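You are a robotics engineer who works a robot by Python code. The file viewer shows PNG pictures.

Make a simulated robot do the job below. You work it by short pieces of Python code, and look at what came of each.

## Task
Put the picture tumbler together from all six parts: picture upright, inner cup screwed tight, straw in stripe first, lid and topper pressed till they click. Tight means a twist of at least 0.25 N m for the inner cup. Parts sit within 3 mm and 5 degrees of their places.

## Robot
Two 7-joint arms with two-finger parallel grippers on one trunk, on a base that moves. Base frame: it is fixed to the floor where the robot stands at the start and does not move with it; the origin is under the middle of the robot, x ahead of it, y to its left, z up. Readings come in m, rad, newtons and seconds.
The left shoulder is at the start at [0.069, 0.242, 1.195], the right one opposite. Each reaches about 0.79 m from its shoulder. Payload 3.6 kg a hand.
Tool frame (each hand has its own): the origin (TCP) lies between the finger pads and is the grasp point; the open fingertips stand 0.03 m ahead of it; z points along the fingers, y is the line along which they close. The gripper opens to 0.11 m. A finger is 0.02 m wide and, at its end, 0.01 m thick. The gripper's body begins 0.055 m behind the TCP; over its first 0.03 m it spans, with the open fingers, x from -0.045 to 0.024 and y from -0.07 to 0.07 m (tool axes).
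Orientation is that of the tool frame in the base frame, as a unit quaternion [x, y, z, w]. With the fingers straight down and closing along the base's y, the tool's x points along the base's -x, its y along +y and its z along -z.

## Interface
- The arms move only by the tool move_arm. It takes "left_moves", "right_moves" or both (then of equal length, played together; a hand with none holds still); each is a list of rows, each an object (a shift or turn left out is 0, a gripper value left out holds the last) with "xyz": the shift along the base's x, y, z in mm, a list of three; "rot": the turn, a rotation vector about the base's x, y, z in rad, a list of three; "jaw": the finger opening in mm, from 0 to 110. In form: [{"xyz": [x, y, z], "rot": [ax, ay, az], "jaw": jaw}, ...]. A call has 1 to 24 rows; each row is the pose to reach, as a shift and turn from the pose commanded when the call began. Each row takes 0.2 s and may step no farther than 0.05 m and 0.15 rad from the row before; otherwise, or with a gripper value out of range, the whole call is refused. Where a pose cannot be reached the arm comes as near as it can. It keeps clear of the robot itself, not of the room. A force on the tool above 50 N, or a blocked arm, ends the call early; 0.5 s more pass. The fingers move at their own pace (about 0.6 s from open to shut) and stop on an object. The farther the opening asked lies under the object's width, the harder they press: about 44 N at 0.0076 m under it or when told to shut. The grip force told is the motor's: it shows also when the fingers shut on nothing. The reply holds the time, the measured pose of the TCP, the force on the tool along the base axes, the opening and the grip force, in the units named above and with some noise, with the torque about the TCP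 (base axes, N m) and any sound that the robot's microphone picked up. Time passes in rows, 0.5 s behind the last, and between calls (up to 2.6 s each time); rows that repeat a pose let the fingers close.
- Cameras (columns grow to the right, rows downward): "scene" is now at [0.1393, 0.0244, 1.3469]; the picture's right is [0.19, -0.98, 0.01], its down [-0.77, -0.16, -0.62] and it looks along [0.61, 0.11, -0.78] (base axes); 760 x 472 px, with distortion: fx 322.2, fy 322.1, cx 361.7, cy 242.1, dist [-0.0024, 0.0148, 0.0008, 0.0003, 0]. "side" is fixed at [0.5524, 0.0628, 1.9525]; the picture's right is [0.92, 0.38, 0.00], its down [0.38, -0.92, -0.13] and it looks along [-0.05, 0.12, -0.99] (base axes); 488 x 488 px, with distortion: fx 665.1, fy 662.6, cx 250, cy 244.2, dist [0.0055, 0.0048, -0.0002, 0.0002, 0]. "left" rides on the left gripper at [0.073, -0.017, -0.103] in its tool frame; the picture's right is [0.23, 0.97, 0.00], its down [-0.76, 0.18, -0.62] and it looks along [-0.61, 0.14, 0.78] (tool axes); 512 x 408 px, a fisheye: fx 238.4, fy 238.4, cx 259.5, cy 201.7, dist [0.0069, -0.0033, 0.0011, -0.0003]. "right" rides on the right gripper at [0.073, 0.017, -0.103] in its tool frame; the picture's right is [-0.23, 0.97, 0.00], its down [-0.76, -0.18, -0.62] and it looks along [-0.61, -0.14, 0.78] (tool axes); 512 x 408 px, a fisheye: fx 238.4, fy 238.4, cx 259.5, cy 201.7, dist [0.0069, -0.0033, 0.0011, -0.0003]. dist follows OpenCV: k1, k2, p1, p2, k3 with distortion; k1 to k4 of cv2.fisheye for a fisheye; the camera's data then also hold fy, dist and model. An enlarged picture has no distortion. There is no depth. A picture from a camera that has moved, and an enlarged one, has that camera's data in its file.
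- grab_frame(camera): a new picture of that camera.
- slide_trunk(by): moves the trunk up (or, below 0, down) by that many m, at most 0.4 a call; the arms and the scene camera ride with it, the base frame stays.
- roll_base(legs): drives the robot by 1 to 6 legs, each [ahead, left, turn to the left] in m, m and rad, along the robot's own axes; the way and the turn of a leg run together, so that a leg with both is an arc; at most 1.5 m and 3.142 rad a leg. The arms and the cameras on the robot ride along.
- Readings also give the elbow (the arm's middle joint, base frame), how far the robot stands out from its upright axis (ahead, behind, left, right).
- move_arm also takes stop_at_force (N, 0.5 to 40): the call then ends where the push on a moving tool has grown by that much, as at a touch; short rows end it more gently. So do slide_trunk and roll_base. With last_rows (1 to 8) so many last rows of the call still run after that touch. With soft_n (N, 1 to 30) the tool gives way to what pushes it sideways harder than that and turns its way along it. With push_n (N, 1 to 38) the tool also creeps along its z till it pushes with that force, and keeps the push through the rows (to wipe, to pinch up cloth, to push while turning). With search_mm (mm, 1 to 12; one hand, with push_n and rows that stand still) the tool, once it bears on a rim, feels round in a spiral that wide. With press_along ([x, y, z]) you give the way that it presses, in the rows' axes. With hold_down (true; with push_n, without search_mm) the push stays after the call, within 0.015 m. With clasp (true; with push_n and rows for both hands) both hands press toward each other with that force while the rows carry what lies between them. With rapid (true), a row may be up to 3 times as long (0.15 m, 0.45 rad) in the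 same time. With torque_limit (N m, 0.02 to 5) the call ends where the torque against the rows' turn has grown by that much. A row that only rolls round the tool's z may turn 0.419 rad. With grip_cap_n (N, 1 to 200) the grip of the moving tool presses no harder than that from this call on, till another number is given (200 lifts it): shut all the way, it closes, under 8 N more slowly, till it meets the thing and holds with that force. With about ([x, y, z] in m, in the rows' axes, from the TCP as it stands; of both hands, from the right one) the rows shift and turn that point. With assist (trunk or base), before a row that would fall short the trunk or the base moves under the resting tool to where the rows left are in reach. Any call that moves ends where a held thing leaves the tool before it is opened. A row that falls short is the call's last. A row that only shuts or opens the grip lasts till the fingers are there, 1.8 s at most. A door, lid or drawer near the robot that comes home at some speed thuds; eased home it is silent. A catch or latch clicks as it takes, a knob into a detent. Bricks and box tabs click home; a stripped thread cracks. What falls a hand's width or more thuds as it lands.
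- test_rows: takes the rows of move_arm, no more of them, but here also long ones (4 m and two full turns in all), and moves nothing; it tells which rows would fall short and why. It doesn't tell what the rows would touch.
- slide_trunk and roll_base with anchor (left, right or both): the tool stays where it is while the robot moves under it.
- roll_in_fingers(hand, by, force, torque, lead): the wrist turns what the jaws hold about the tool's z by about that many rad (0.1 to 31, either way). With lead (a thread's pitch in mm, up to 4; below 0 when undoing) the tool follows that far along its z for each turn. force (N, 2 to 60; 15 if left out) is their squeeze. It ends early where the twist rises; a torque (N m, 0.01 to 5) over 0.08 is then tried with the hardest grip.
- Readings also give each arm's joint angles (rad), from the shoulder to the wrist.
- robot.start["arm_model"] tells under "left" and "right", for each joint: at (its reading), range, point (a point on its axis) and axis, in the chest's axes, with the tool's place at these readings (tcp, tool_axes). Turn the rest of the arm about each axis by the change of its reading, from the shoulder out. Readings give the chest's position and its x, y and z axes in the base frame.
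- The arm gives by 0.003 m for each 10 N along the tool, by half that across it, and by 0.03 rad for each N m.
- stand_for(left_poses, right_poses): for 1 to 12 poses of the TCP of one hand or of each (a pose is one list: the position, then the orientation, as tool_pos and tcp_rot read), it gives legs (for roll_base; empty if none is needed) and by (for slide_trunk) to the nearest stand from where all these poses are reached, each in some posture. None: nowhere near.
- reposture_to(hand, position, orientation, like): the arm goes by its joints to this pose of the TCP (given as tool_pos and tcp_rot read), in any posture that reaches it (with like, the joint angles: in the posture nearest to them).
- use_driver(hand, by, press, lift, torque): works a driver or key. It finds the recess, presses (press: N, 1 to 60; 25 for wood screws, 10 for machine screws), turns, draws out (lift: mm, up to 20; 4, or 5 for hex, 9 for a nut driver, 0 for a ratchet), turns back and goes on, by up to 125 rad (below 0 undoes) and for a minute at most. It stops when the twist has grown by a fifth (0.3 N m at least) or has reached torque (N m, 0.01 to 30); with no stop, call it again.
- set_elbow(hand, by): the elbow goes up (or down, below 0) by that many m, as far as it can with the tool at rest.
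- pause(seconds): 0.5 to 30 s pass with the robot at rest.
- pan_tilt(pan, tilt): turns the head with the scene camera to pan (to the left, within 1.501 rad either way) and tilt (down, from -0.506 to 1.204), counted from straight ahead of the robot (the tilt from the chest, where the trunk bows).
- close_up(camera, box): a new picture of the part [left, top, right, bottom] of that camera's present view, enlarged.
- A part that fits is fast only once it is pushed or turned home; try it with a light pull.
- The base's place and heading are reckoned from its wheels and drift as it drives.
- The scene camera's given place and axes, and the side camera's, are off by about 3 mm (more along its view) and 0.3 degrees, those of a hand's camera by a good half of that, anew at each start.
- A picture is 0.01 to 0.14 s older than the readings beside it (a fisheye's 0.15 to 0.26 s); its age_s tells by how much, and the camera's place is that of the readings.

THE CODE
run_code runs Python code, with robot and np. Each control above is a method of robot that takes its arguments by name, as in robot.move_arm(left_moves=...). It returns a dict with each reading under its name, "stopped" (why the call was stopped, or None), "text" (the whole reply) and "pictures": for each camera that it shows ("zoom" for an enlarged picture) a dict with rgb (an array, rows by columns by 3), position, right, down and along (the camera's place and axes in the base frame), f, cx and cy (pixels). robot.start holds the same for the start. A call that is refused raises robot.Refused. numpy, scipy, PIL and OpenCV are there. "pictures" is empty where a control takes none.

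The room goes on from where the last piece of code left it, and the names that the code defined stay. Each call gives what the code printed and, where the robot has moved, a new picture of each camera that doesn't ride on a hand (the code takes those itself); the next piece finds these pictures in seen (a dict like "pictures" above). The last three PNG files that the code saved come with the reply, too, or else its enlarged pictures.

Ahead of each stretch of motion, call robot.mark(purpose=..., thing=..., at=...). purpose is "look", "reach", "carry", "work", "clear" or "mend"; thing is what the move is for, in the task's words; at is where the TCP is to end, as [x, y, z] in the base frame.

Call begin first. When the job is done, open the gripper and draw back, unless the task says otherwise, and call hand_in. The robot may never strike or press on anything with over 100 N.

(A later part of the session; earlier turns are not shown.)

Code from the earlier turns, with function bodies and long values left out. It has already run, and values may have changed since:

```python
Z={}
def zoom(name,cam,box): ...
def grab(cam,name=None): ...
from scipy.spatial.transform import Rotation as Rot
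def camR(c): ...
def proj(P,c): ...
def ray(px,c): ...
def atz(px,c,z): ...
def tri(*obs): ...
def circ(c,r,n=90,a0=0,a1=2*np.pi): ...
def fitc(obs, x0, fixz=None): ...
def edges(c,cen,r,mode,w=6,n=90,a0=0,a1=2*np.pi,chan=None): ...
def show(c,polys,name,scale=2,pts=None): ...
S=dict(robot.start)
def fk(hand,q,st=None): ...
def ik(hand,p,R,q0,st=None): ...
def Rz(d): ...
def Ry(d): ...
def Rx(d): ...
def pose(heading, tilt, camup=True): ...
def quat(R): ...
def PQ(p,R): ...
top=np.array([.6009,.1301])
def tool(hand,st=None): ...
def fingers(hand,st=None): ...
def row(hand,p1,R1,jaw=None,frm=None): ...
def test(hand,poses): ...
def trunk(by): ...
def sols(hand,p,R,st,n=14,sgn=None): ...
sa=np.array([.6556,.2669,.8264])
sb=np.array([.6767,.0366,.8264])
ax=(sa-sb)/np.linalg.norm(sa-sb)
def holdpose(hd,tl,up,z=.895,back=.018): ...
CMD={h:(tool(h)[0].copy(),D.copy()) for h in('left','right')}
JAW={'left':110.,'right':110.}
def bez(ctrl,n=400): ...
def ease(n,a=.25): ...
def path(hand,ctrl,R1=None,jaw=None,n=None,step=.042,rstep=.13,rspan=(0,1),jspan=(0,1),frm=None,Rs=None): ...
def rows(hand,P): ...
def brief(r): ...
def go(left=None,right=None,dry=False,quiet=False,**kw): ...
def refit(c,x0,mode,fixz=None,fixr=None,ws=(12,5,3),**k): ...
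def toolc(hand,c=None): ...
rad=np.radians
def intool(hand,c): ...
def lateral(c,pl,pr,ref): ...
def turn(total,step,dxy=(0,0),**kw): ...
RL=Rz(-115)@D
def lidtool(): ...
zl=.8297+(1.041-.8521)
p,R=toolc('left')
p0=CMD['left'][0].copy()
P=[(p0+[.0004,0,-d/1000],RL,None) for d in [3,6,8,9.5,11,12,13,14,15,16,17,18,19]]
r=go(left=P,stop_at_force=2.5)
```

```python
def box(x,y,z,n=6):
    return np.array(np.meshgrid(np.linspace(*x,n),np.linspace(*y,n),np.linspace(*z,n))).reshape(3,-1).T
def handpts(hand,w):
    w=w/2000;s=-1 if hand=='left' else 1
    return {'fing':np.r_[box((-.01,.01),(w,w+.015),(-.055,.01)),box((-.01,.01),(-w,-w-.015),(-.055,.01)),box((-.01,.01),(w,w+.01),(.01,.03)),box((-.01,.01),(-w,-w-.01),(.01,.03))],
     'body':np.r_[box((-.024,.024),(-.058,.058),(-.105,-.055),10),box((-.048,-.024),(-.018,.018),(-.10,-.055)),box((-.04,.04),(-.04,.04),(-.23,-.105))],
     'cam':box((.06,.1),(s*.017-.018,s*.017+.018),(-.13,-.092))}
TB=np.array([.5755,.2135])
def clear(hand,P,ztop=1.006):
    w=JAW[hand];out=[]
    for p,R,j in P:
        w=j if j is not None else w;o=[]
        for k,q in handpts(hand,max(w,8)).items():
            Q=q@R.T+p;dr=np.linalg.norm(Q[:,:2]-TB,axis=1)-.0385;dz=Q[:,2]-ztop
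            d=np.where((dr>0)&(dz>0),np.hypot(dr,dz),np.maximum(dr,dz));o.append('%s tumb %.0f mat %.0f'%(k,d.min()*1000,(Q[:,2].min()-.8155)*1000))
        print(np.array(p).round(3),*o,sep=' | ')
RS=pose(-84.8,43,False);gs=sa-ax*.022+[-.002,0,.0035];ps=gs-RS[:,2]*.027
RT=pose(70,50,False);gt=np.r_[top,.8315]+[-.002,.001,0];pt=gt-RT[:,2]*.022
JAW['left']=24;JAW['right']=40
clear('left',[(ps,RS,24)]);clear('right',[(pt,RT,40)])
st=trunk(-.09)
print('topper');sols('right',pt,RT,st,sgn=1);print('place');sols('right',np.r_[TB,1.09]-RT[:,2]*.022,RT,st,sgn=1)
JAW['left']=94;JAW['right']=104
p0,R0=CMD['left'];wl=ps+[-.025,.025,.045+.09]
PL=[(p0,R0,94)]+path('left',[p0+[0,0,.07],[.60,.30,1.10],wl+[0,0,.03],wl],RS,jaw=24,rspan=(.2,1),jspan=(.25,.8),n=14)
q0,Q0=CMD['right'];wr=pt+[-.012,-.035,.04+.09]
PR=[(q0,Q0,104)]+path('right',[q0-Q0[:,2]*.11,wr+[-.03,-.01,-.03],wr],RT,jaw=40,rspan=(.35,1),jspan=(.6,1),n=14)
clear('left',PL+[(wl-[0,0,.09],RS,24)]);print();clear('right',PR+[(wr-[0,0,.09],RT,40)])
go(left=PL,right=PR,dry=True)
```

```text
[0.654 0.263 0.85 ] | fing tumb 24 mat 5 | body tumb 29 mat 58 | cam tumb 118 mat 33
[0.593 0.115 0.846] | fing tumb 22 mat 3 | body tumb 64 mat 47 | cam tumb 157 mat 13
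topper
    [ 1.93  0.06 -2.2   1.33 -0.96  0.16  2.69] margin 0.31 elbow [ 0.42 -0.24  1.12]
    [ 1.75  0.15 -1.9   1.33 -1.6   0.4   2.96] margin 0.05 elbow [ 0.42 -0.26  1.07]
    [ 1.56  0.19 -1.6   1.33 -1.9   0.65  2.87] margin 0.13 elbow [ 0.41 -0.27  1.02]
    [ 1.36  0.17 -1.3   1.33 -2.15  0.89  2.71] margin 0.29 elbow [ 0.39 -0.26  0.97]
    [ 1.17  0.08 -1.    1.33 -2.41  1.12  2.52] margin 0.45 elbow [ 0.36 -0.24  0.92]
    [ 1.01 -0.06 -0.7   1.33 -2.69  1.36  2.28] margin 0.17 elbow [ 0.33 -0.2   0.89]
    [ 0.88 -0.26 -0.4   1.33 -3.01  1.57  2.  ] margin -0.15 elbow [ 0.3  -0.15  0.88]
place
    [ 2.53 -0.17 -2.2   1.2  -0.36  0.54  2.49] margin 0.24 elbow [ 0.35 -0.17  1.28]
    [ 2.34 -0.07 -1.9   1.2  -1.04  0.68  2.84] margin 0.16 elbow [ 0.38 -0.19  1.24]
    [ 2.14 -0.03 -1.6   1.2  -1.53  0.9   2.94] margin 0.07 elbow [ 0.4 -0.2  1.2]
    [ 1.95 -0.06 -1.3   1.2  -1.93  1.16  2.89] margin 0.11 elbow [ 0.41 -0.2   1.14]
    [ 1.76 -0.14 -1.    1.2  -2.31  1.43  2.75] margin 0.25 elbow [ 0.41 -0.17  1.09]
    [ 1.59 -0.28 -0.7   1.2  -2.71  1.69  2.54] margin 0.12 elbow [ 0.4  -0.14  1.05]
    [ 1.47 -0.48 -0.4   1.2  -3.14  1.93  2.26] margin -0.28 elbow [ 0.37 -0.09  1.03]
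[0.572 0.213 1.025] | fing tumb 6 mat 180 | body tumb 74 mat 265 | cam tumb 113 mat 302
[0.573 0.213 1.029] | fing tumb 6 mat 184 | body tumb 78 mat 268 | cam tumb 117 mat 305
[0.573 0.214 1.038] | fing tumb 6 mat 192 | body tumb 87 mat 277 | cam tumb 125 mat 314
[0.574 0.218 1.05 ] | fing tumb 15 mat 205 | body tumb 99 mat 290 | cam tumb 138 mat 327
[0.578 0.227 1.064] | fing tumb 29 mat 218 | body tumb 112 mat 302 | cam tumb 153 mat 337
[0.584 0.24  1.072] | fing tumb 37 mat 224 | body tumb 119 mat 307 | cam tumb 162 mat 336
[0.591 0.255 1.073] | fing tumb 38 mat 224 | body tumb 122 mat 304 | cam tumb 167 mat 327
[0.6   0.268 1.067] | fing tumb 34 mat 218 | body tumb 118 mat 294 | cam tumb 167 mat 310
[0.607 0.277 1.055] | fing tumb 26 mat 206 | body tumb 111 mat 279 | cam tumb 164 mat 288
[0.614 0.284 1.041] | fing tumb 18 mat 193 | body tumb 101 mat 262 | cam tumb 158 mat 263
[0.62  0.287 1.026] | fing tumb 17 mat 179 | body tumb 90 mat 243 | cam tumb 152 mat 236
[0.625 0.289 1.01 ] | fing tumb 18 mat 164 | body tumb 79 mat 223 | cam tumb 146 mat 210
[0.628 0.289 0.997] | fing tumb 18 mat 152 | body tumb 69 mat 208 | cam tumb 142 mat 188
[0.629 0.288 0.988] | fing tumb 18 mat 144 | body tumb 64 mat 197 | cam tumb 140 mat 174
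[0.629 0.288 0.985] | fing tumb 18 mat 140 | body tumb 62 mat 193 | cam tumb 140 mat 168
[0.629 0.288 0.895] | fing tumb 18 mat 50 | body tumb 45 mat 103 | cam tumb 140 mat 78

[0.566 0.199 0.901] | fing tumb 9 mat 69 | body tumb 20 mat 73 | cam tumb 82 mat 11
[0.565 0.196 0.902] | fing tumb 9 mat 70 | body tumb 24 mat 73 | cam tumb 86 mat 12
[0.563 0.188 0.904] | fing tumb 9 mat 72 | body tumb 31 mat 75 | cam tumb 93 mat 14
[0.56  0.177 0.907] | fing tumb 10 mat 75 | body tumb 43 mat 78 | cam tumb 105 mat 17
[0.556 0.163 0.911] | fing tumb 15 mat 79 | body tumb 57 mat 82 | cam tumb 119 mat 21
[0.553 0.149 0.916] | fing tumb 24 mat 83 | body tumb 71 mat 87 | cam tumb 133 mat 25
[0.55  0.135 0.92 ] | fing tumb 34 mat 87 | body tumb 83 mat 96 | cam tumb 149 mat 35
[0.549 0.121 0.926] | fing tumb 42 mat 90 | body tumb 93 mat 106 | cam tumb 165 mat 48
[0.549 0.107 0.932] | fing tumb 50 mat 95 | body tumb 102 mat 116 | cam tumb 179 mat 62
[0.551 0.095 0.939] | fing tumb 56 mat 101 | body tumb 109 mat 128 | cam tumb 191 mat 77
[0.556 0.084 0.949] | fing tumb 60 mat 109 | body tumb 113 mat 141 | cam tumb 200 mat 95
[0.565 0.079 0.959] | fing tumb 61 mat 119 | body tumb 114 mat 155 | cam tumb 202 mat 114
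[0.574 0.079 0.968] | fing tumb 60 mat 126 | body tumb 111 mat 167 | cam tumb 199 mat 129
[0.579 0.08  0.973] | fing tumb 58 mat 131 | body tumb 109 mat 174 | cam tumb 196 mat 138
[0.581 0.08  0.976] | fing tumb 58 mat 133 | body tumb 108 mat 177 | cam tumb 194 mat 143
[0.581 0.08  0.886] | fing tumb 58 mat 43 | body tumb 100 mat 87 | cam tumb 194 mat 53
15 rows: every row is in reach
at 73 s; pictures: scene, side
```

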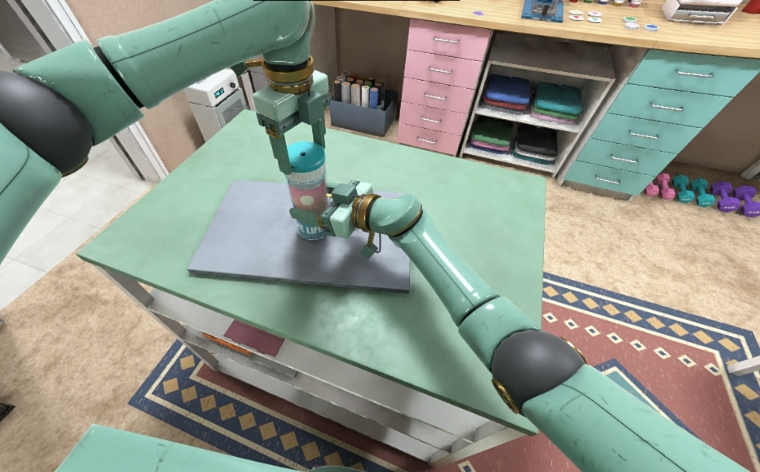

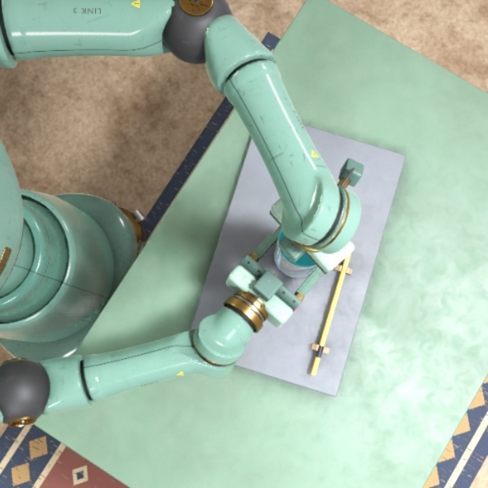

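```python
RT=pose(76,50,False);pt=gt-RT[:,2]*.023
wl=ps+[-.02,.045,.04+.09]
PL=[(p0,R0,94)]+path('left',[p0+[0,0,.07],[.60,.32,1.10],wl+[0,0,.03],wl],RS,jaw=24,rspan=(.2,1),jspan=(.25,.8),n=13)
wr=pt+[-.010,-.03,.035+.09]
PR=[(q0,Q0,104)]+path('right',[q0-Q0[:,2]*.11,wr+[-.03,-.01,-.03],wr],RT,jaw=40,rspan=(.35,1),jspan=(.6,1),n=13)
clear('left',[PL[-1]]);clear('right',[PR[-1]])
if go(left=PL,right=PR,dry=True):
    robot.mark(purpose='reach',thing='straw (left hand) and topper (right hand)',at=ps.tolist())
    r=go(left=PL,right=PR)
    if not r['stopped'] and np.linalg.norm(tool('left')[0]-wl)<.01 and np.linalg.norm(tool('right')[0]-wr)<.01:
        r=robot.slide_trunk(by=-.09);S.update({k:v for k,v in r.items() if k!='pictures'});brief(r)
        for h in CMD:CMD[h]=tool(h)
        print(S['left_elbow'],S['right_elbow'],S['chest axes'],S['head pan, tilt'])
    grab('left','l1');grab('right','r1')
```

```text
[0.634 0.308 0.98 ] | fing tumb 37 mat 135 | body tumb 77 mat 188 | cam tumb 160 mat 163
[0.585 0.084 0.971] | fing tumb 56 mat 129 | body tumb 105 mat 173 | cam tumb 194 mat 138
14 rows: every row is in reach
t 76.9 stopped: None
   left_tool_pos: [0.6334, 0.3081, 0.9794]
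   left_tcp_rot: [0.629, 0.685, -0.25, 0.27]
   left_ft_force: [0.4, -0.3, 0.1]
   left_moment: [-0.05, -0.02, -0.02]
   left_grip_width: 0.034
   left_grip_force: 0.1
   left_joint angles: [1.438, 0.525, -1.007, 0.501, 2.452, -1.913, -0.962]
   right_tool_pos: [0.5875, 0.0838, 0.9703]
   right_tcp_rot: [-0.557, 0.715, 0.258, 0.334]
   right_ft_force: [-0.4, 0.1, -0.2]
   right_moment: [0.01, -0.03, -0.01]
   right_grip_width: 0.041
   right_grip_force: 0.1
   right_joint angles: [1.145, 0.12, -0.937, 1.197, -2.189, 1.222, 2.211]
   left joints allow a turn about the tool's z of: [2.094, -4.014]
   right joints allow a turn about the tool's z of: [1.047, -5.236]
   chest position: [0.0427, 0.0098, 1.198]
t 78.7 stopped: None
   left_tool_pos: [0.634, 0.3097, 0.8921]
   left_tcp_rot: [0.628, 0.686, -0.249, 0.269]
   left_ft_force: [0.0, 0.0, -0.9]
   left_moment: [0.0, 0.0, -0.02]
   left_grip_width: 0.0238
   left_grip_force: 0.1
   left_joint angles: [1.281, 0.597, -0.56, 0.888, 2.234, -2.063, -0.681]
   right_tool_pos: [0.5858, 0.0827, 0.8814]
   right_tcp_rot: [-0.555, 0.715, 0.259, 0.337]
   right_ft_force: [0.9, -0.6, -0.9]
   right_moment: [0.03, 0.03, 0.0]
   right_grip_width: 0.041
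   right_grip_force: 0.1
   right_joint angles: [1.183, 0.182, -0.955, 1.388, -2.255, 1.225, 2.342]
   chest position: [0.073, 0.0089, 1.1097]
[0.3441, 0.405, 0.994] [0.3657, -0.2761, 0.9357] [[0.9752, -0.0008, -0.2214], [-0.001, 1.0, -0.0076], [0.2214, 0.0076, 0.9751]] [0.194, 0.906]
at 79 s; pictures: scene, side, l1.png, r1.png
```

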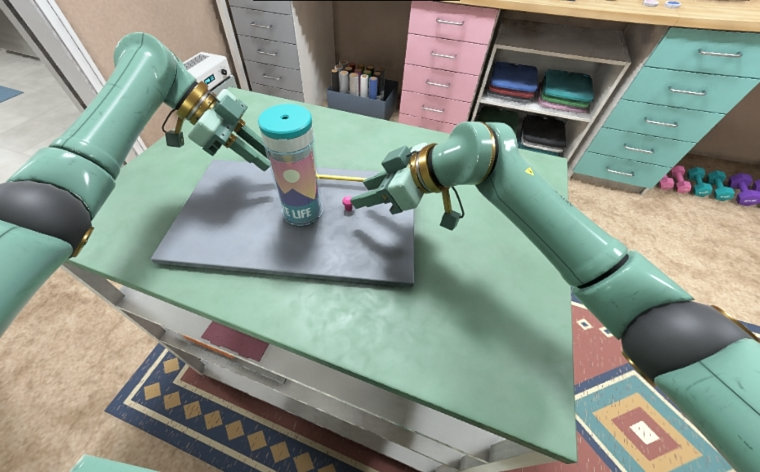

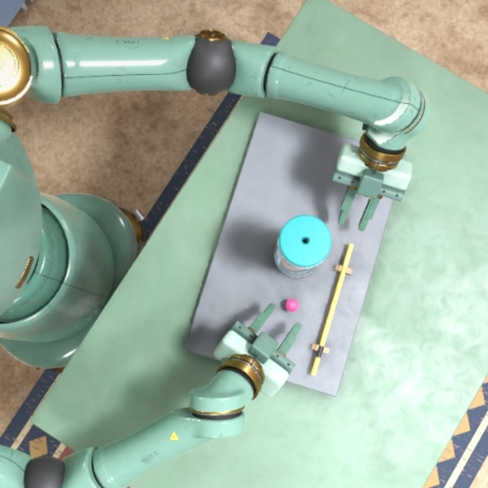

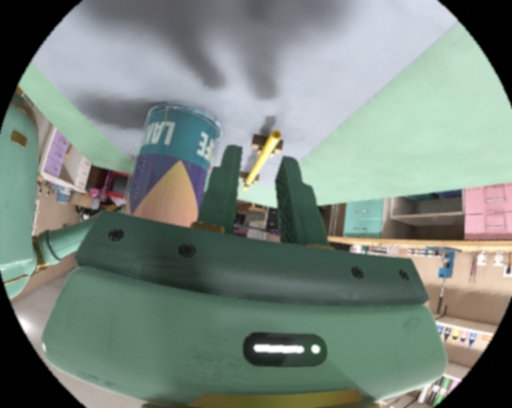

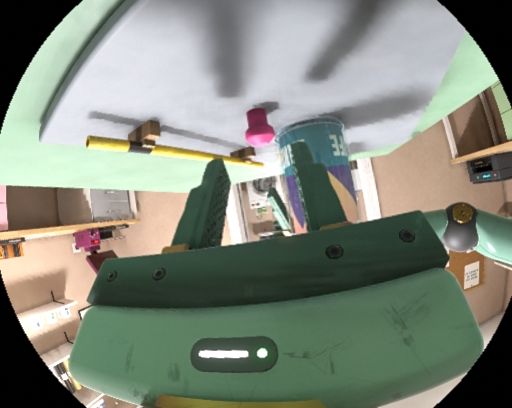

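```python
zoom('sd1','side',[310,190,391,271]);zoom('l1z','left',[215,115,310,210]);zoom('sd2','side',[240,270,321,351])
show(Z['sd1'],[fingers('left'),np.linspace(sa,sb,100)],'a');show(Z['l1z'],[fingers('left'),np.linspace(sa,sb,100)],'b');show(Z['sd2'],[fingers('right')],'c')
print(toolc('left')[0],toolc('right')[0])
```

```text
sd1 6.00 times; it has an f, cx and cy of its own {'f': 3991.0, 'cx': -358.9, 'cy': 326.4}
l1z 5.08 times; it has an f, cx and cy of its own {'f': 1210.6, 'cx': 239.1, 'cy': 468.3}
sd2 6.01 times; it has an f, cx and cy of its own {'f': 3995.1, 'cx': 60.8, 'cy': -155.8}
[0.6351 0.3105 0.892 ] [0.5855 0.0833 0.8815]
at 79 s; pictures: a.png, b.png, c.png
```

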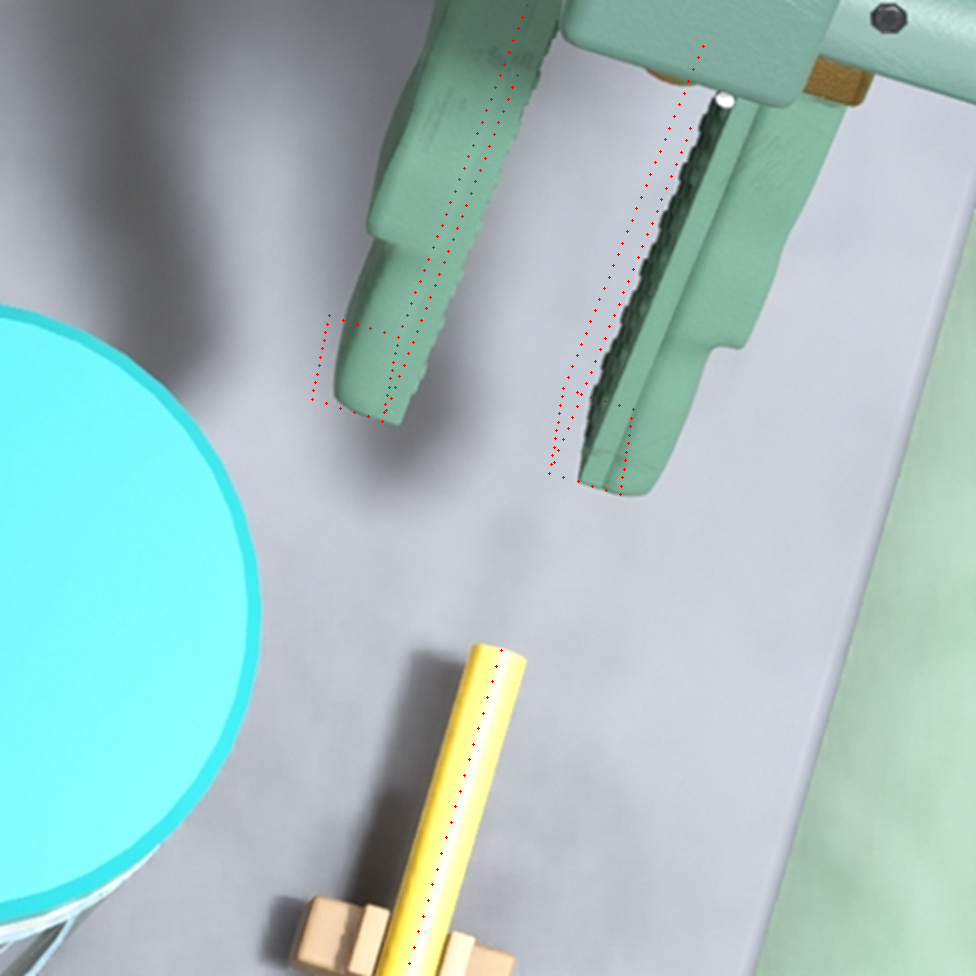

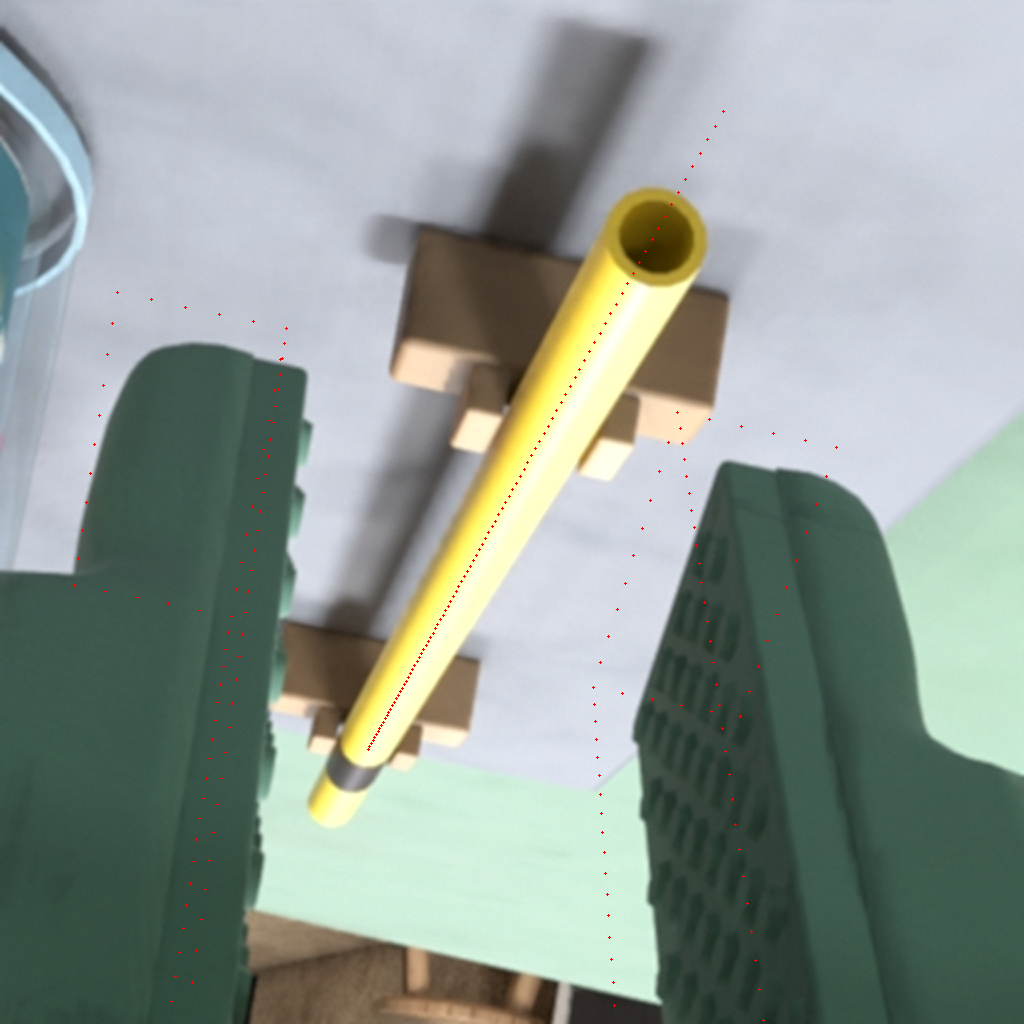

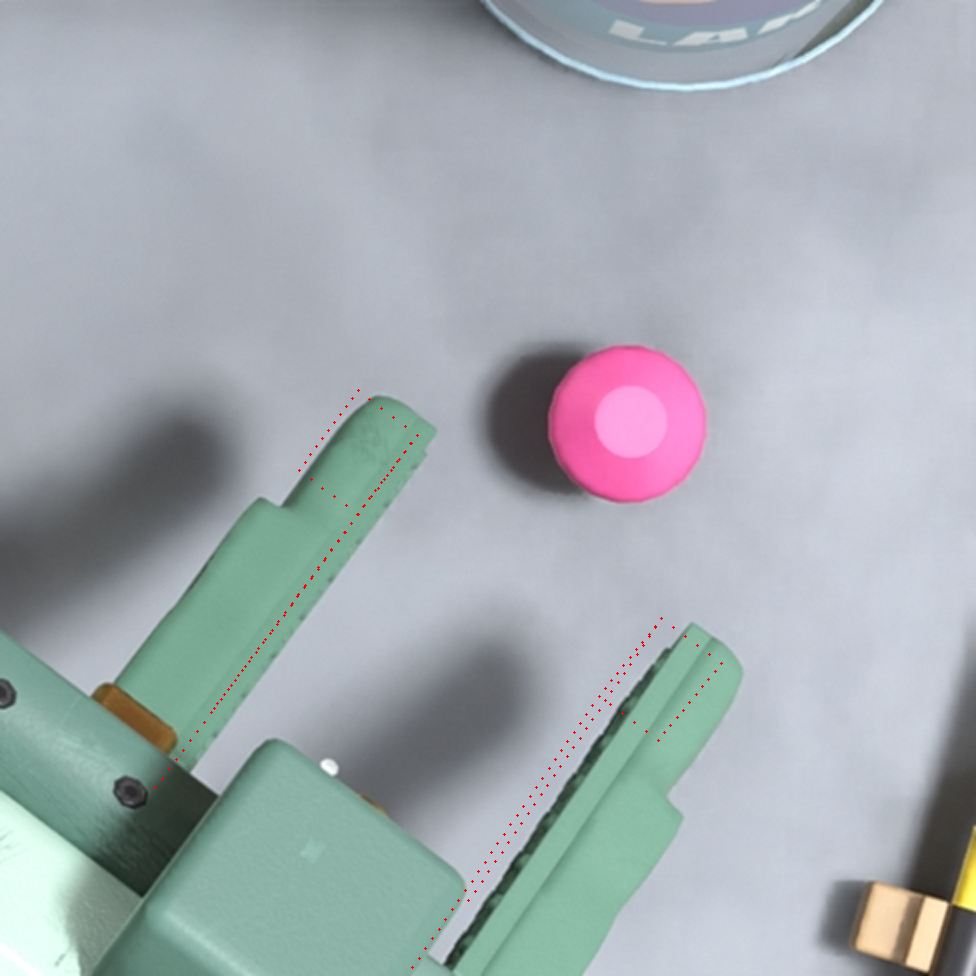

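```python
zoom('r1z','right',[195,90,325,220]);zoom('sc1','scene',[230,95,430,230])
show(Z['r1z'],[fingers('right')],'a');show(Z['sc1'],[fingers('left'),fingers('right')],'b')
```

```text
r1z 3.55 times; it has an f, cx and cy of its own {'f': 846.4, 'cx': 253.8, 'cy': 442.4}
sc1 3.49 times; it has an f, cx and cy of its own {'f': 1126.0, 'cx': 490.9, 'cy': 514.7}
at 79 s; pictures: a.png, b.png
```

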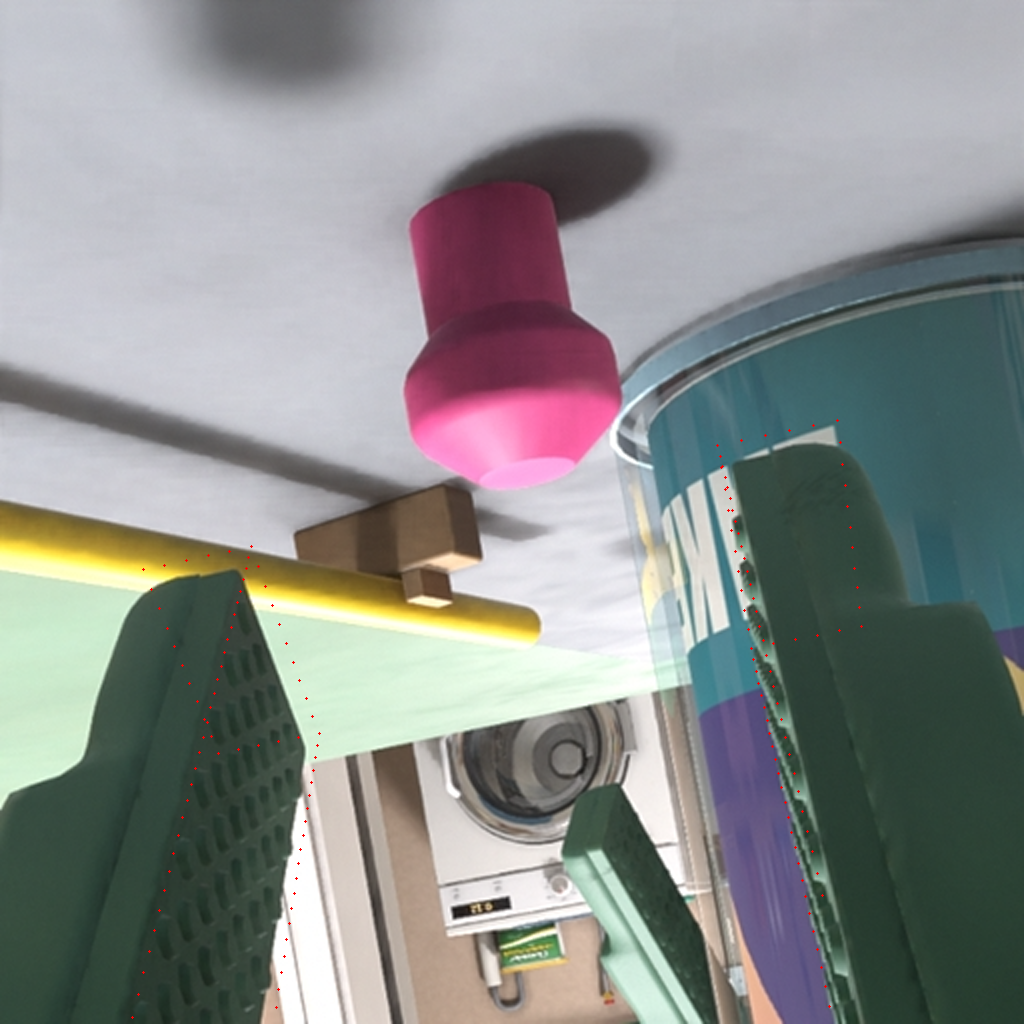

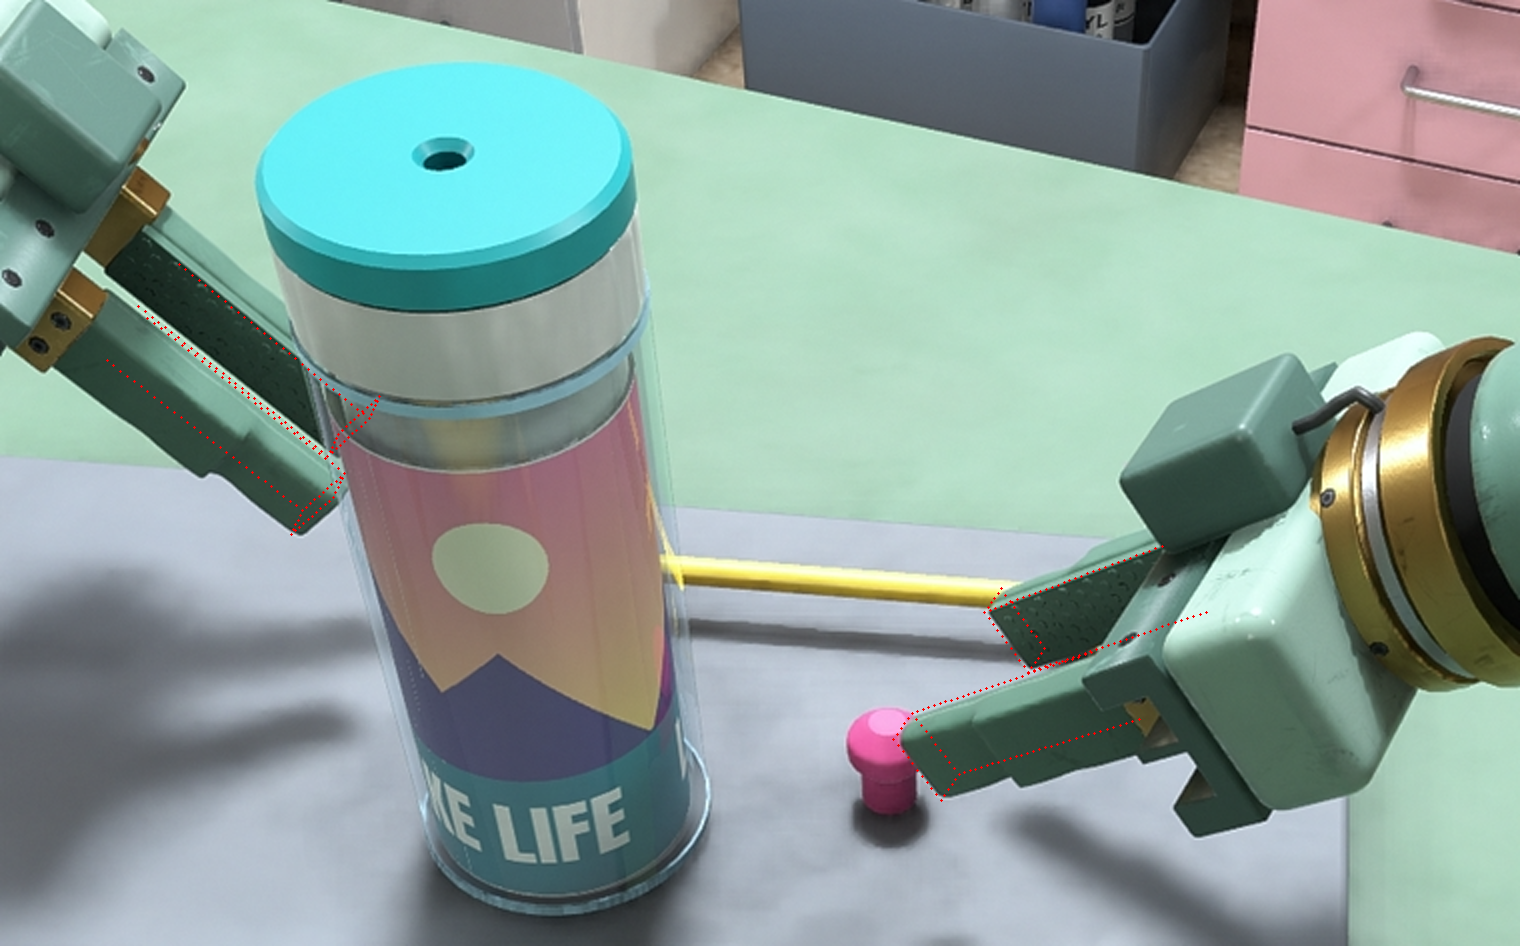

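```python
h=lambda *a:(np.array(a,float)+.5)/2-.5
se,e=tri((h(500,652),Z['sd1']),(h(657,237),Z['l1z']));print('straw end',se,e)
f1,e=tri((h(579,482),Z['sd1']),(h(634,733),Z['l1z']));print('far finger upper corner',f1,e)
p,R=toolc('left');print('model',p+R@[-.009,.0125,.03],p+R@[-.009,-.0125,.03],p+R@[.009,-.0125,.03])
print('near finger lower corner by right+left',tri((h(306,370),Z['l1z']),(h(620,784),Z['r1z'])))
print('straw end by right+side',tri((h(500,652),Z['sd1']),(h(527,626),Z['r1z'])))
print('straw end by right+left',tri((h(657,237),Z['l1z']),(h(527,626),Z['r1z'])))
print('near finger lower corner by scene+left',tri((h(306,370),Z['l1z']),(h(304,530),Z['sc1'])))
print('near finger upper corner by right+side',tri((h(400,425),Z['sd1']),(h(600,850),Z['r1z'])))
print('topper top',tri((h(631,422),Z['sd2']),(h(527,472),Z['r1z'])),tri((h(631,422),Z['sd2']),(h(886,719),Z['sc1'])))
print('right far finger upper corner',tri((h(693,623),Z['sd2']),(h(304,745),Z['r1z'])),tri((h(693,623),Z['sd2']),(h(991,609),Z['sc1'])))
p,R=toolc('right');print('model',p+R@[-.009,-.021,.03])
for k in('l1z','r1z','sc1'):print(k,Z[k]['position'])
```

```text
straw end [0.6537 0.2646 0.8365] [0.001 0.001]
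far finger upper corner [0.6519 0.2828 0.8793] [0.0003 0.0003]
model [0.6498 0.2847 0.8761] [0.6248 0.2825 0.8762] [0.6237 0.2957 0.864 ]
near finger lower corner by right+left (array([0.6329, 0.2712, 0.8616]), array([0.0076, 0.0076]))
straw end by right+side (array([0.6526, 0.2661, 0.8338]), array([0.0024, 0.0024]))
straw end by right+left (array([0.6512, 0.2652, 0.8353]), array([0.0019, 0.0019]))
near finger lower corner by scene+left (array([0.6224, 0.2938, 0.8621]), array([0.0037, 0.0037]))
near finger upper corner by right+side (array([0.6366, 0.2778, 0.8781]), array([0.0102, 0.0102]))
topper top (array([0.5988, 0.1311, 0.8442]), array([0.0018, 0.0018])) (array([0.6009, 0.1303, 0.8393]), array([0.0005, 0.0005]))
right far finger upper corner (array([0.6165, 0.1075, 0.8705]), array([0.0008, 0.0008])) (array([0.6176, 0.1062, 0.8672]), array([0.001, 0.001]))
model [0.613  0.106  0.8693]
l1z [0.6089 0.4307 0.9187]
r1z [ 0.5381 -0.035   0.8923]
sc1 [0.1807 0.0244 1.2542]
at 79 s; pictures: none, as the robot has not moved
```

```python
JAW['left']=24;JAW['right']=40
pl=CMD['left'][0]+[.0181,-.0466,-.040];pr=CMD['right'][0]+[.0064,.0298,-.033]
PL=path('left',[pl+[0,.012,.034],pl+[0,.004,.02],pl],RS,n=7);PR=path('right',[pr-RT[:,2]*.025,pr],RT,jaw=36,n=7)
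if go(left=PL,right=PR,dry=True):
    r=go(left=PL,right=PR)
    print(CMD['left'][0],toolc('left')[0],CMD['right'][0],toolc('right')[0],S['right_elbow'])
    zoom('sd1','side',[265,220,375,330]);zoom('l1z','left',[215,115,310,210]);zoom('r1z','right',[195,110,325,240])
```

```text
7 rows: every row is in reach
t 80.5 stopped: None
   left_tool_pos: [0.6529, 0.2609, 0.8519]
   left_tcp_rot: [0.629, 0.685, -0.247, 0.272]
   left_ft_force: [-0.4, -0.2, -0.9]
   left_moment: [0.01, 0.01, -0.01]
   left_grip_width: 0.0238
   left_grip_force: 0.1
   left_joint angles: [1.265, 0.469, -0.567, 0.792, 2.082, -1.925, -0.794]
   right_tool_pos: [0.5942, 0.1147, 0.8479]
   right_tcp_rot: [-0.558, 0.715, 0.26, 0.332]
   right_ft_force: [-0.1, -0.2, -0.5]
   right_moment: [-0.01, 0.0, -0.03]
   right_grip_width: 0.0351
   right_grip_force: 0.1
   right_joint angles: [1.168, 0.075, -0.972, 1.22, -2.244, 1.155, 2.278]
   left joints allow a turn about the tool's z of: [2.269, -4.014]
   right joints allow a turn about the tool's z of: [1.047, -5.411]
   chest position: [0.0753, 0.0089, 1.1095]
[0.6521 0.2631 0.8521] [0.6527 0.2636 0.8517] [0.5922 0.1125 0.8484] [0.593  0.1136 0.8462] [0.362, -0.2379, 0.9322]
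sd1 4.42 times; it has an f, cx and cy of its own {'f': 2940.1, 'cx': -65.4, 'cy': 107.1}
l1z 5.08 times; it has an f, cx and cy of its own {'f': 1210.6, 'cx': 239.1, 'cy': 468.3}
r1z 3.65 times; it has an f, cx and cy of its own {'f': 869.8, 'cx': 253.7, 'cy': 364.2}
at 81 s; pictures: scene, side, 259_zoom.png, 260_zoom.png, 261_zoom.png
```

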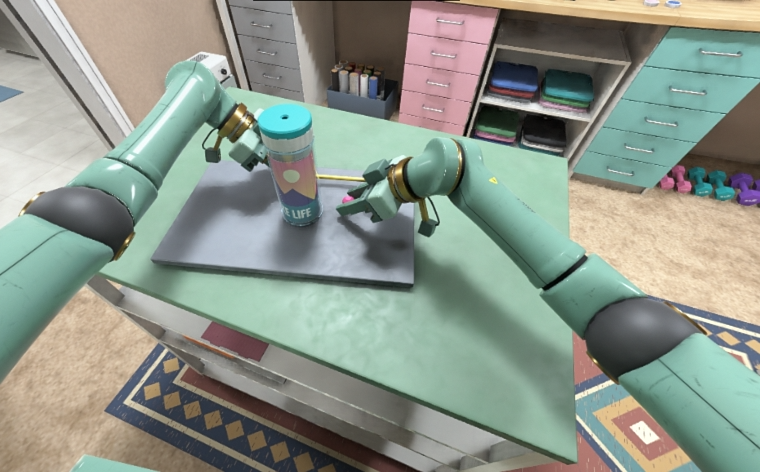

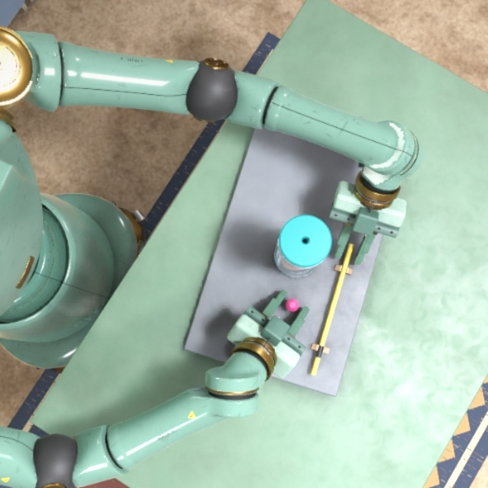

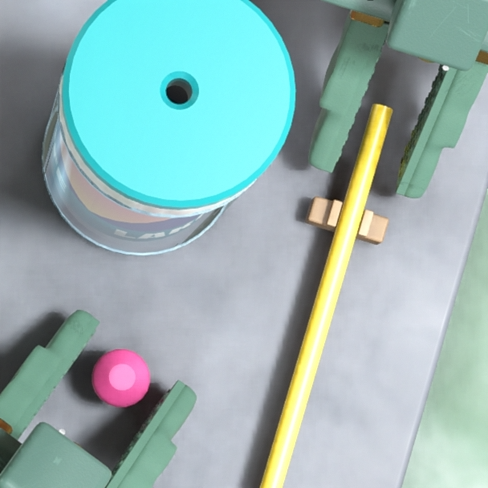

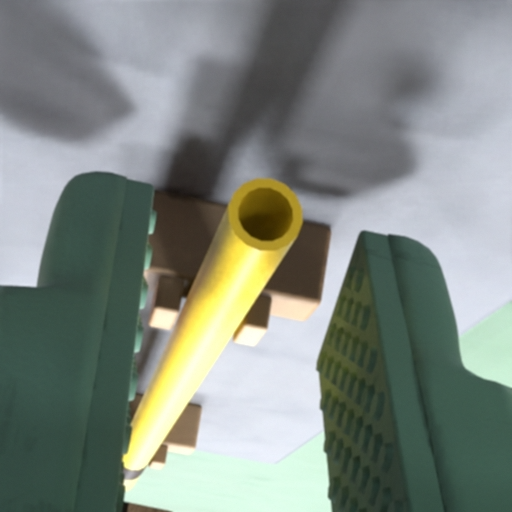

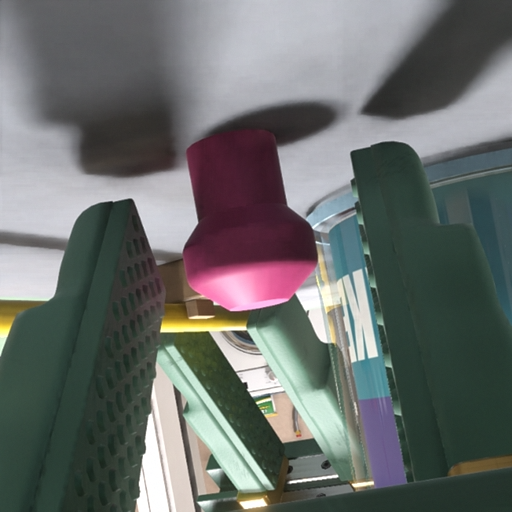

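```python
se,e=tri(((382,106),Z['sd1']),((265.5,214),Z['l1z']));print(se,e)
f1,e=tri(((397,193),Z['sd1']),((317,366),Z['l1z']));print(f1,e)
print('left remaining',se+[.0152,-.0294,.0039]-f1)
p,R=toolc('left');print('straw end in tool',(se-p)@R,'corner',(f1-p)@R)
# far end of the straw
fe,e=tri(((229,464),Z['sd_straw2']),((127,482),Z['l1z']));print(fe,e)
tt,e=tri(((122,377),Z['sd1']),((257,305),Z['r1z']));f2,e2=tri(((178,379),Z['sd1']),((166,290),Z['r1z']));print(tt,e,f2,e2)
print('right remaining',tt+[.0202,.0064,-.0061]-f2)
eq,e=tri(((121,377),Z['sd1']),((250,259),Z['r1z']));p,R=toolc('right');print('equator in tool',(eq-p)@R,'corner',(f2-p)@R)
```

```text
[0.6537 0.2655 0.8321] [0.001 0.001]
[0.6705 0.2353 0.8389] [0.001 0.001]
left remaining [-0.0016  0.0009 -0.0029]
straw end in tool [0.0147 0.0011 0.0131] corner [-0.013   0.0153  0.0296]
[0.6756 0.0367 0.8319] [0.0005 0.0005]
[0.6    0.1308 0.8425] [0.0007 0.0007] [0.6203 0.1387 0.8352] [0.0006 0.0006]
right remaining [-0.0001 -0.0015  0.0012]
equator in tool [-0.0032 -0.0025  0.0218] corner [-0.0115 -0.0205  0.0308]
at 81 s; pictures: none, as the robot has not moved
```

```python
pl=CMD['left'][0]+[-.0015,.0005,-.0025];pr=CMD['right'][0]+[0,-.0005,.0003]
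r=go(left=[(pl,RS,None)]+[(pl,RS,0)]*5,right=[(pr,RT,None)]+[(pr,RT,0)]*5,grip_cap_n=15)
zoom('sd1','side',[265,220,375,330]);zoom('l1z','left',[215,115,310,210]);zoom('r1z','right',[195,110,325,240])
GL=toolc('left');GR=toolc('right');print(GL[0],GR[0])
```

```text
t 83.0 stopped: None
   left_tool_pos: [0.6521, 0.2613, 0.849]
   left_tcp_rot: [0.626, 0.687, -0.248, 0.274]
   left_ft_force: [1.7, -0.6, -0.7]
   left_mean force: [1.47, 0.1, -0.21]
   left_moment: [0.0, -0.02, 0.06]
   left_grip_width: 0.0066
   left_grip_force: 30.3
   left_joint angles: [1.25, 0.48, -0.562, 0.812, 2.082, -1.915, -0.791]
   right_tool_pos: [0.5942, 0.1143, 0.8477]
   right_tcp_rot: [-0.558, 0.715, 0.259, 0.331]
   right_ft_force: [-0.1, 0.1, 0.2]
   right_mean force: [0.04, -0.02, 0.16]
   right_moment: [-0.03, 0.01, -0.01]
   right_grip_width: 0.0209
   right_grip_force: 12.7
   right_joint angles: [1.169, 0.075, -0.976, 1.222, -2.25, 1.157, 2.283]
   left joints allow a turn about the tool's z of: [2.269, -4.014]
   right joints allow a turn about the tool's z of: [1.047, -5.411]
   chest position: [0.0755, 0.0088, 1.1095]
sd1 4.42 times; it has an f, cx and cy of its own {'f': 2940.1, 'cx': -65.4, 'cy': 107.1}
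l1z 5.08 times; it has an f, cx and cy of its own {'f': 1210.6, 'cx': 239.1, 'cy': 468.3}
r1z 3.65 times; it has an f, cx and cy of its own {'f': 869.8, 'cx': 253.7, 'cy': 364.2}
[0.6504 0.2636 0.8475] [0.5928 0.1132 0.8467]
at 83 s; pictures: scene, side, 266_zoom.png, 267_zoom.png, 268_zoom.png
```

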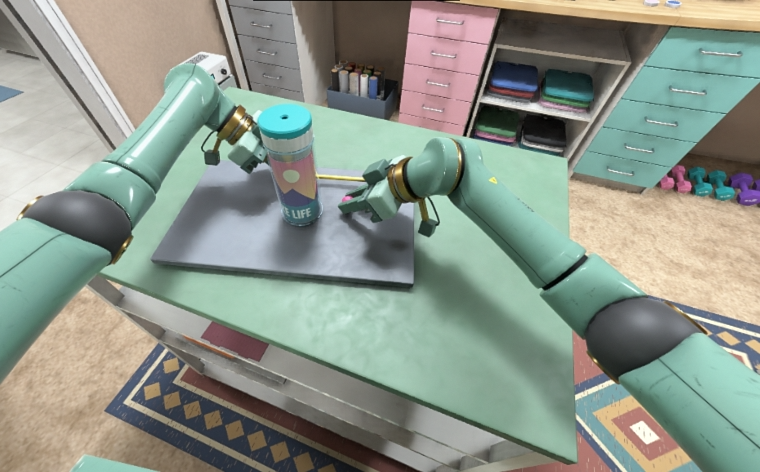

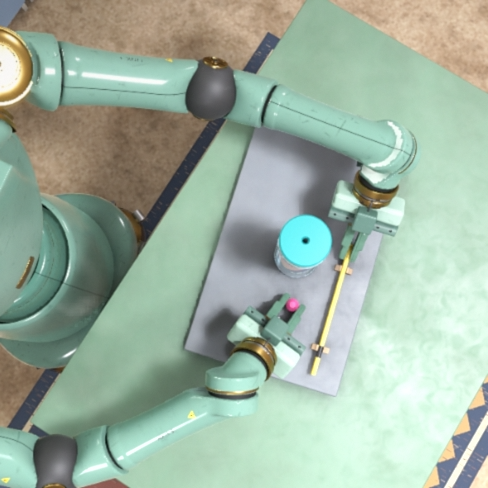

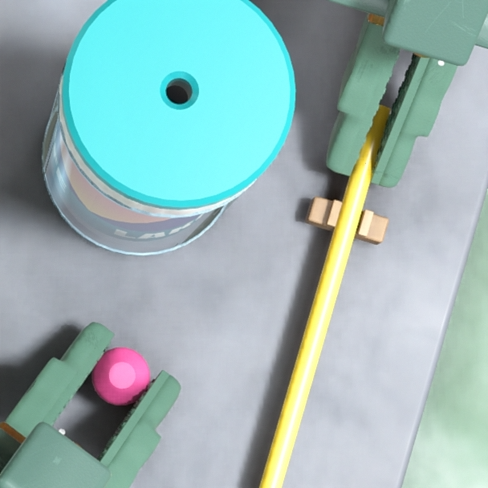

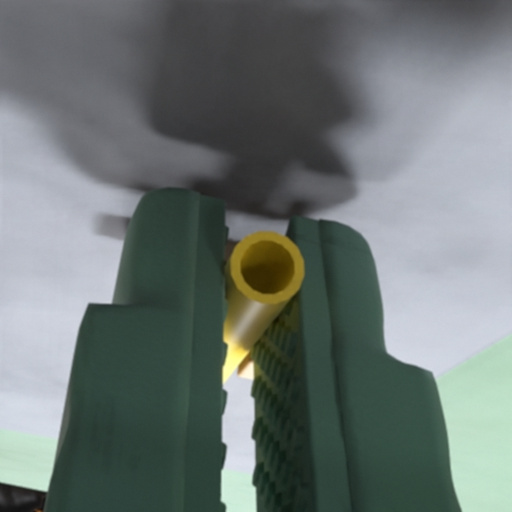

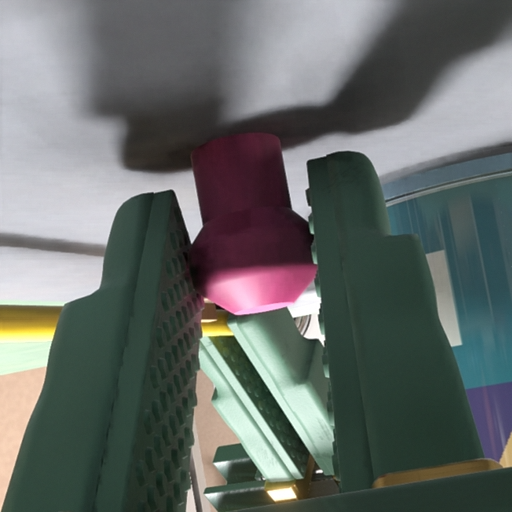

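```python
zoom('sd3','side',[265,200,346,281]);zoom('sc3','scene',[222,80,348,158])
o=[]
for c in(Z['sd3'],Z['sc3']):
    o.append((edges(c,[.5758,.2138,1.003],.036,'down',w=7,chan=[0,1,0]) if c is Z['sd3'] else None,c))
hs=refit(Z['sd3'],[.5758,.2143,1.003,.036],'down',fixz=1.003,ws=(4,2),chan=[0,1,0]);print(hs)
hp=proj(hs[0][:3],Z['sd3'])[0];hole,e=tri((hp,Z['sd3']),(h(443.5,154),Z['sc1']));print('hole',hole,e)
se=tri(((382,106),Z['sd1']),((267.5,267),Z['l1z']))[0];print('end in tool',(se-GL[0])@GL[1])
p0=CMD['left'][0].copy()
endT=(sa+[-.0033,-.0005,.005]-p0)@RS;axT=ax@RS;tipT=endT-axT*.2313;print(endT,axT,tipT)
nrm=np.cross(ax,[0,0,1.]);nrm/=np.linalg.norm(nrm)
def Rstraw(th,ps_):return Rz(ps_)@Rot.from_rotvec(nrm*np.radians(th)).as_matrix()@RS
RQ=np.concatenate(list(handpts('right',22).values()))@RT.T+CMD['right'][0]
def strawclear(P):
    o=[]
    for p,R,_ in P:
        Q=np.linspace(endT,tipT,40)@R.T+p;dr=np.linalg.norm(Q[:,:2]-TB,axis=1)-.0385;dz=Q[:,2]-1.007
        d=np.where((dr>0)&(dz>0),np.hypot(dr,dz),np.maximum(dr,dz)).min()
        o.append([d,np.linalg.norm(Q[:,None]-RQ[None],axis=2).min(),*Q[-1]])
    return np.array(o)
for hd in(0,15,30):
    RI=Rstraw(90,hd-95.2);p1=hole+[-.0033,-.0005,.004+.016]-RI@tipT
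    P=path('left',[p0+[0,0,.16],p0+[-.02,0,.36],p1+[0,0,.05],p1],RI,rspan=(.12,.97),rstep=.14,step=.045,Rs=lambda u:Rstraw(90*u,(hd-95.2)*u))
    go(left=P+[(p1-[0,0,.19],RI,None)],dry=True);print(hd,p1,RI@axT,strawclear(P)[:,:2].min(0))
print(strawclear(P))
```

```text
sd3 6.00 times; it has an f, cx and cy of its own {'f': 3991.0, 'cx': -89.0, 'cy': 266.3}
sc3 6.03 times; it has an f, cx and cy of its own {'f': 1941.9, 'cx': 842.5, 'cy': 979.0}
(array([0.576 , 0.2144, 1.003 , 0.036 ]), 0.025)
hole [0.5763 0.2134 1.0042] [0.0009 0.0009]
end in tool [0.0106 0.0027 0.0094]
[0.0143 0.0019 0.0115] [ 0.7314 -0.0006 -0.682 ] [-0.1548  0.0021  0.1693]
26 rows: every row is in reach
0 [0.5548 0.2148 1.2528] [0. 0. 1.] [-0.0183  0.0019]
24 rows: every row is in reach
15 [0.5549 0.21   1.2528] [-0.  0.  1.] [-0.0171  0.0013]
22 rows: every row is in reach
30 [0.5563 0.2054 1.2528] [-0. -0.  1.] [-0.0154  0.0012]
[[ 0.0428  0.0445  0.6734  0.0361  0.8363]
 [ 0.0428  0.0427  0.6733  0.0361  0.8464]
 [ 0.0425  0.0376  0.6731  0.036   0.8618]
 [ 0.042   0.0316  0.6726  0.036   0.8824]
 [ 0.038   0.0161  0.6568  0.0373  0.8878]
 [ 0.0324  0.0021  0.6372  0.0426  0.8903]
 [ 0.0259  0.0055  0.6185  0.0518  0.8936]
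 [ 0.0186  0.0016  0.6012  0.0643  0.8979]
 [ 0.0109  0.0012  0.5862  0.0798  0.9035]
 [ 0.0026  0.0042  0.5738  0.0976  0.9107]
 [-0.0052  0.0138  0.5644  0.1169  0.9196]
 [-0.0084  0.0356  0.5583  0.1368  0.9304]
 [-0.0095  0.0582  0.5555  0.1565  0.9432]
 [-0.0119  0.0807  0.5559  0.1751  0.9582]
 [-0.0154  0.1028  0.5592  0.1916  0.9754]
 [-0.0126  0.1241  0.5646  0.2051  0.9944]
 [ 0.0065  0.1426  0.5709  0.2138  1.0135]
 [ 0.0216  0.1553  0.5755  0.2172  1.0286]
 [ 0.029   0.1599  0.5771  0.2163  1.036 ]
 [ 0.0219  0.1526  0.5733  0.2131  1.0289]
 [ 0.0172  0.1491  0.573   0.2129  1.0242]]
at 83 s; pictures: scene, side, 272_zoom.png, 273_zoom.png
```

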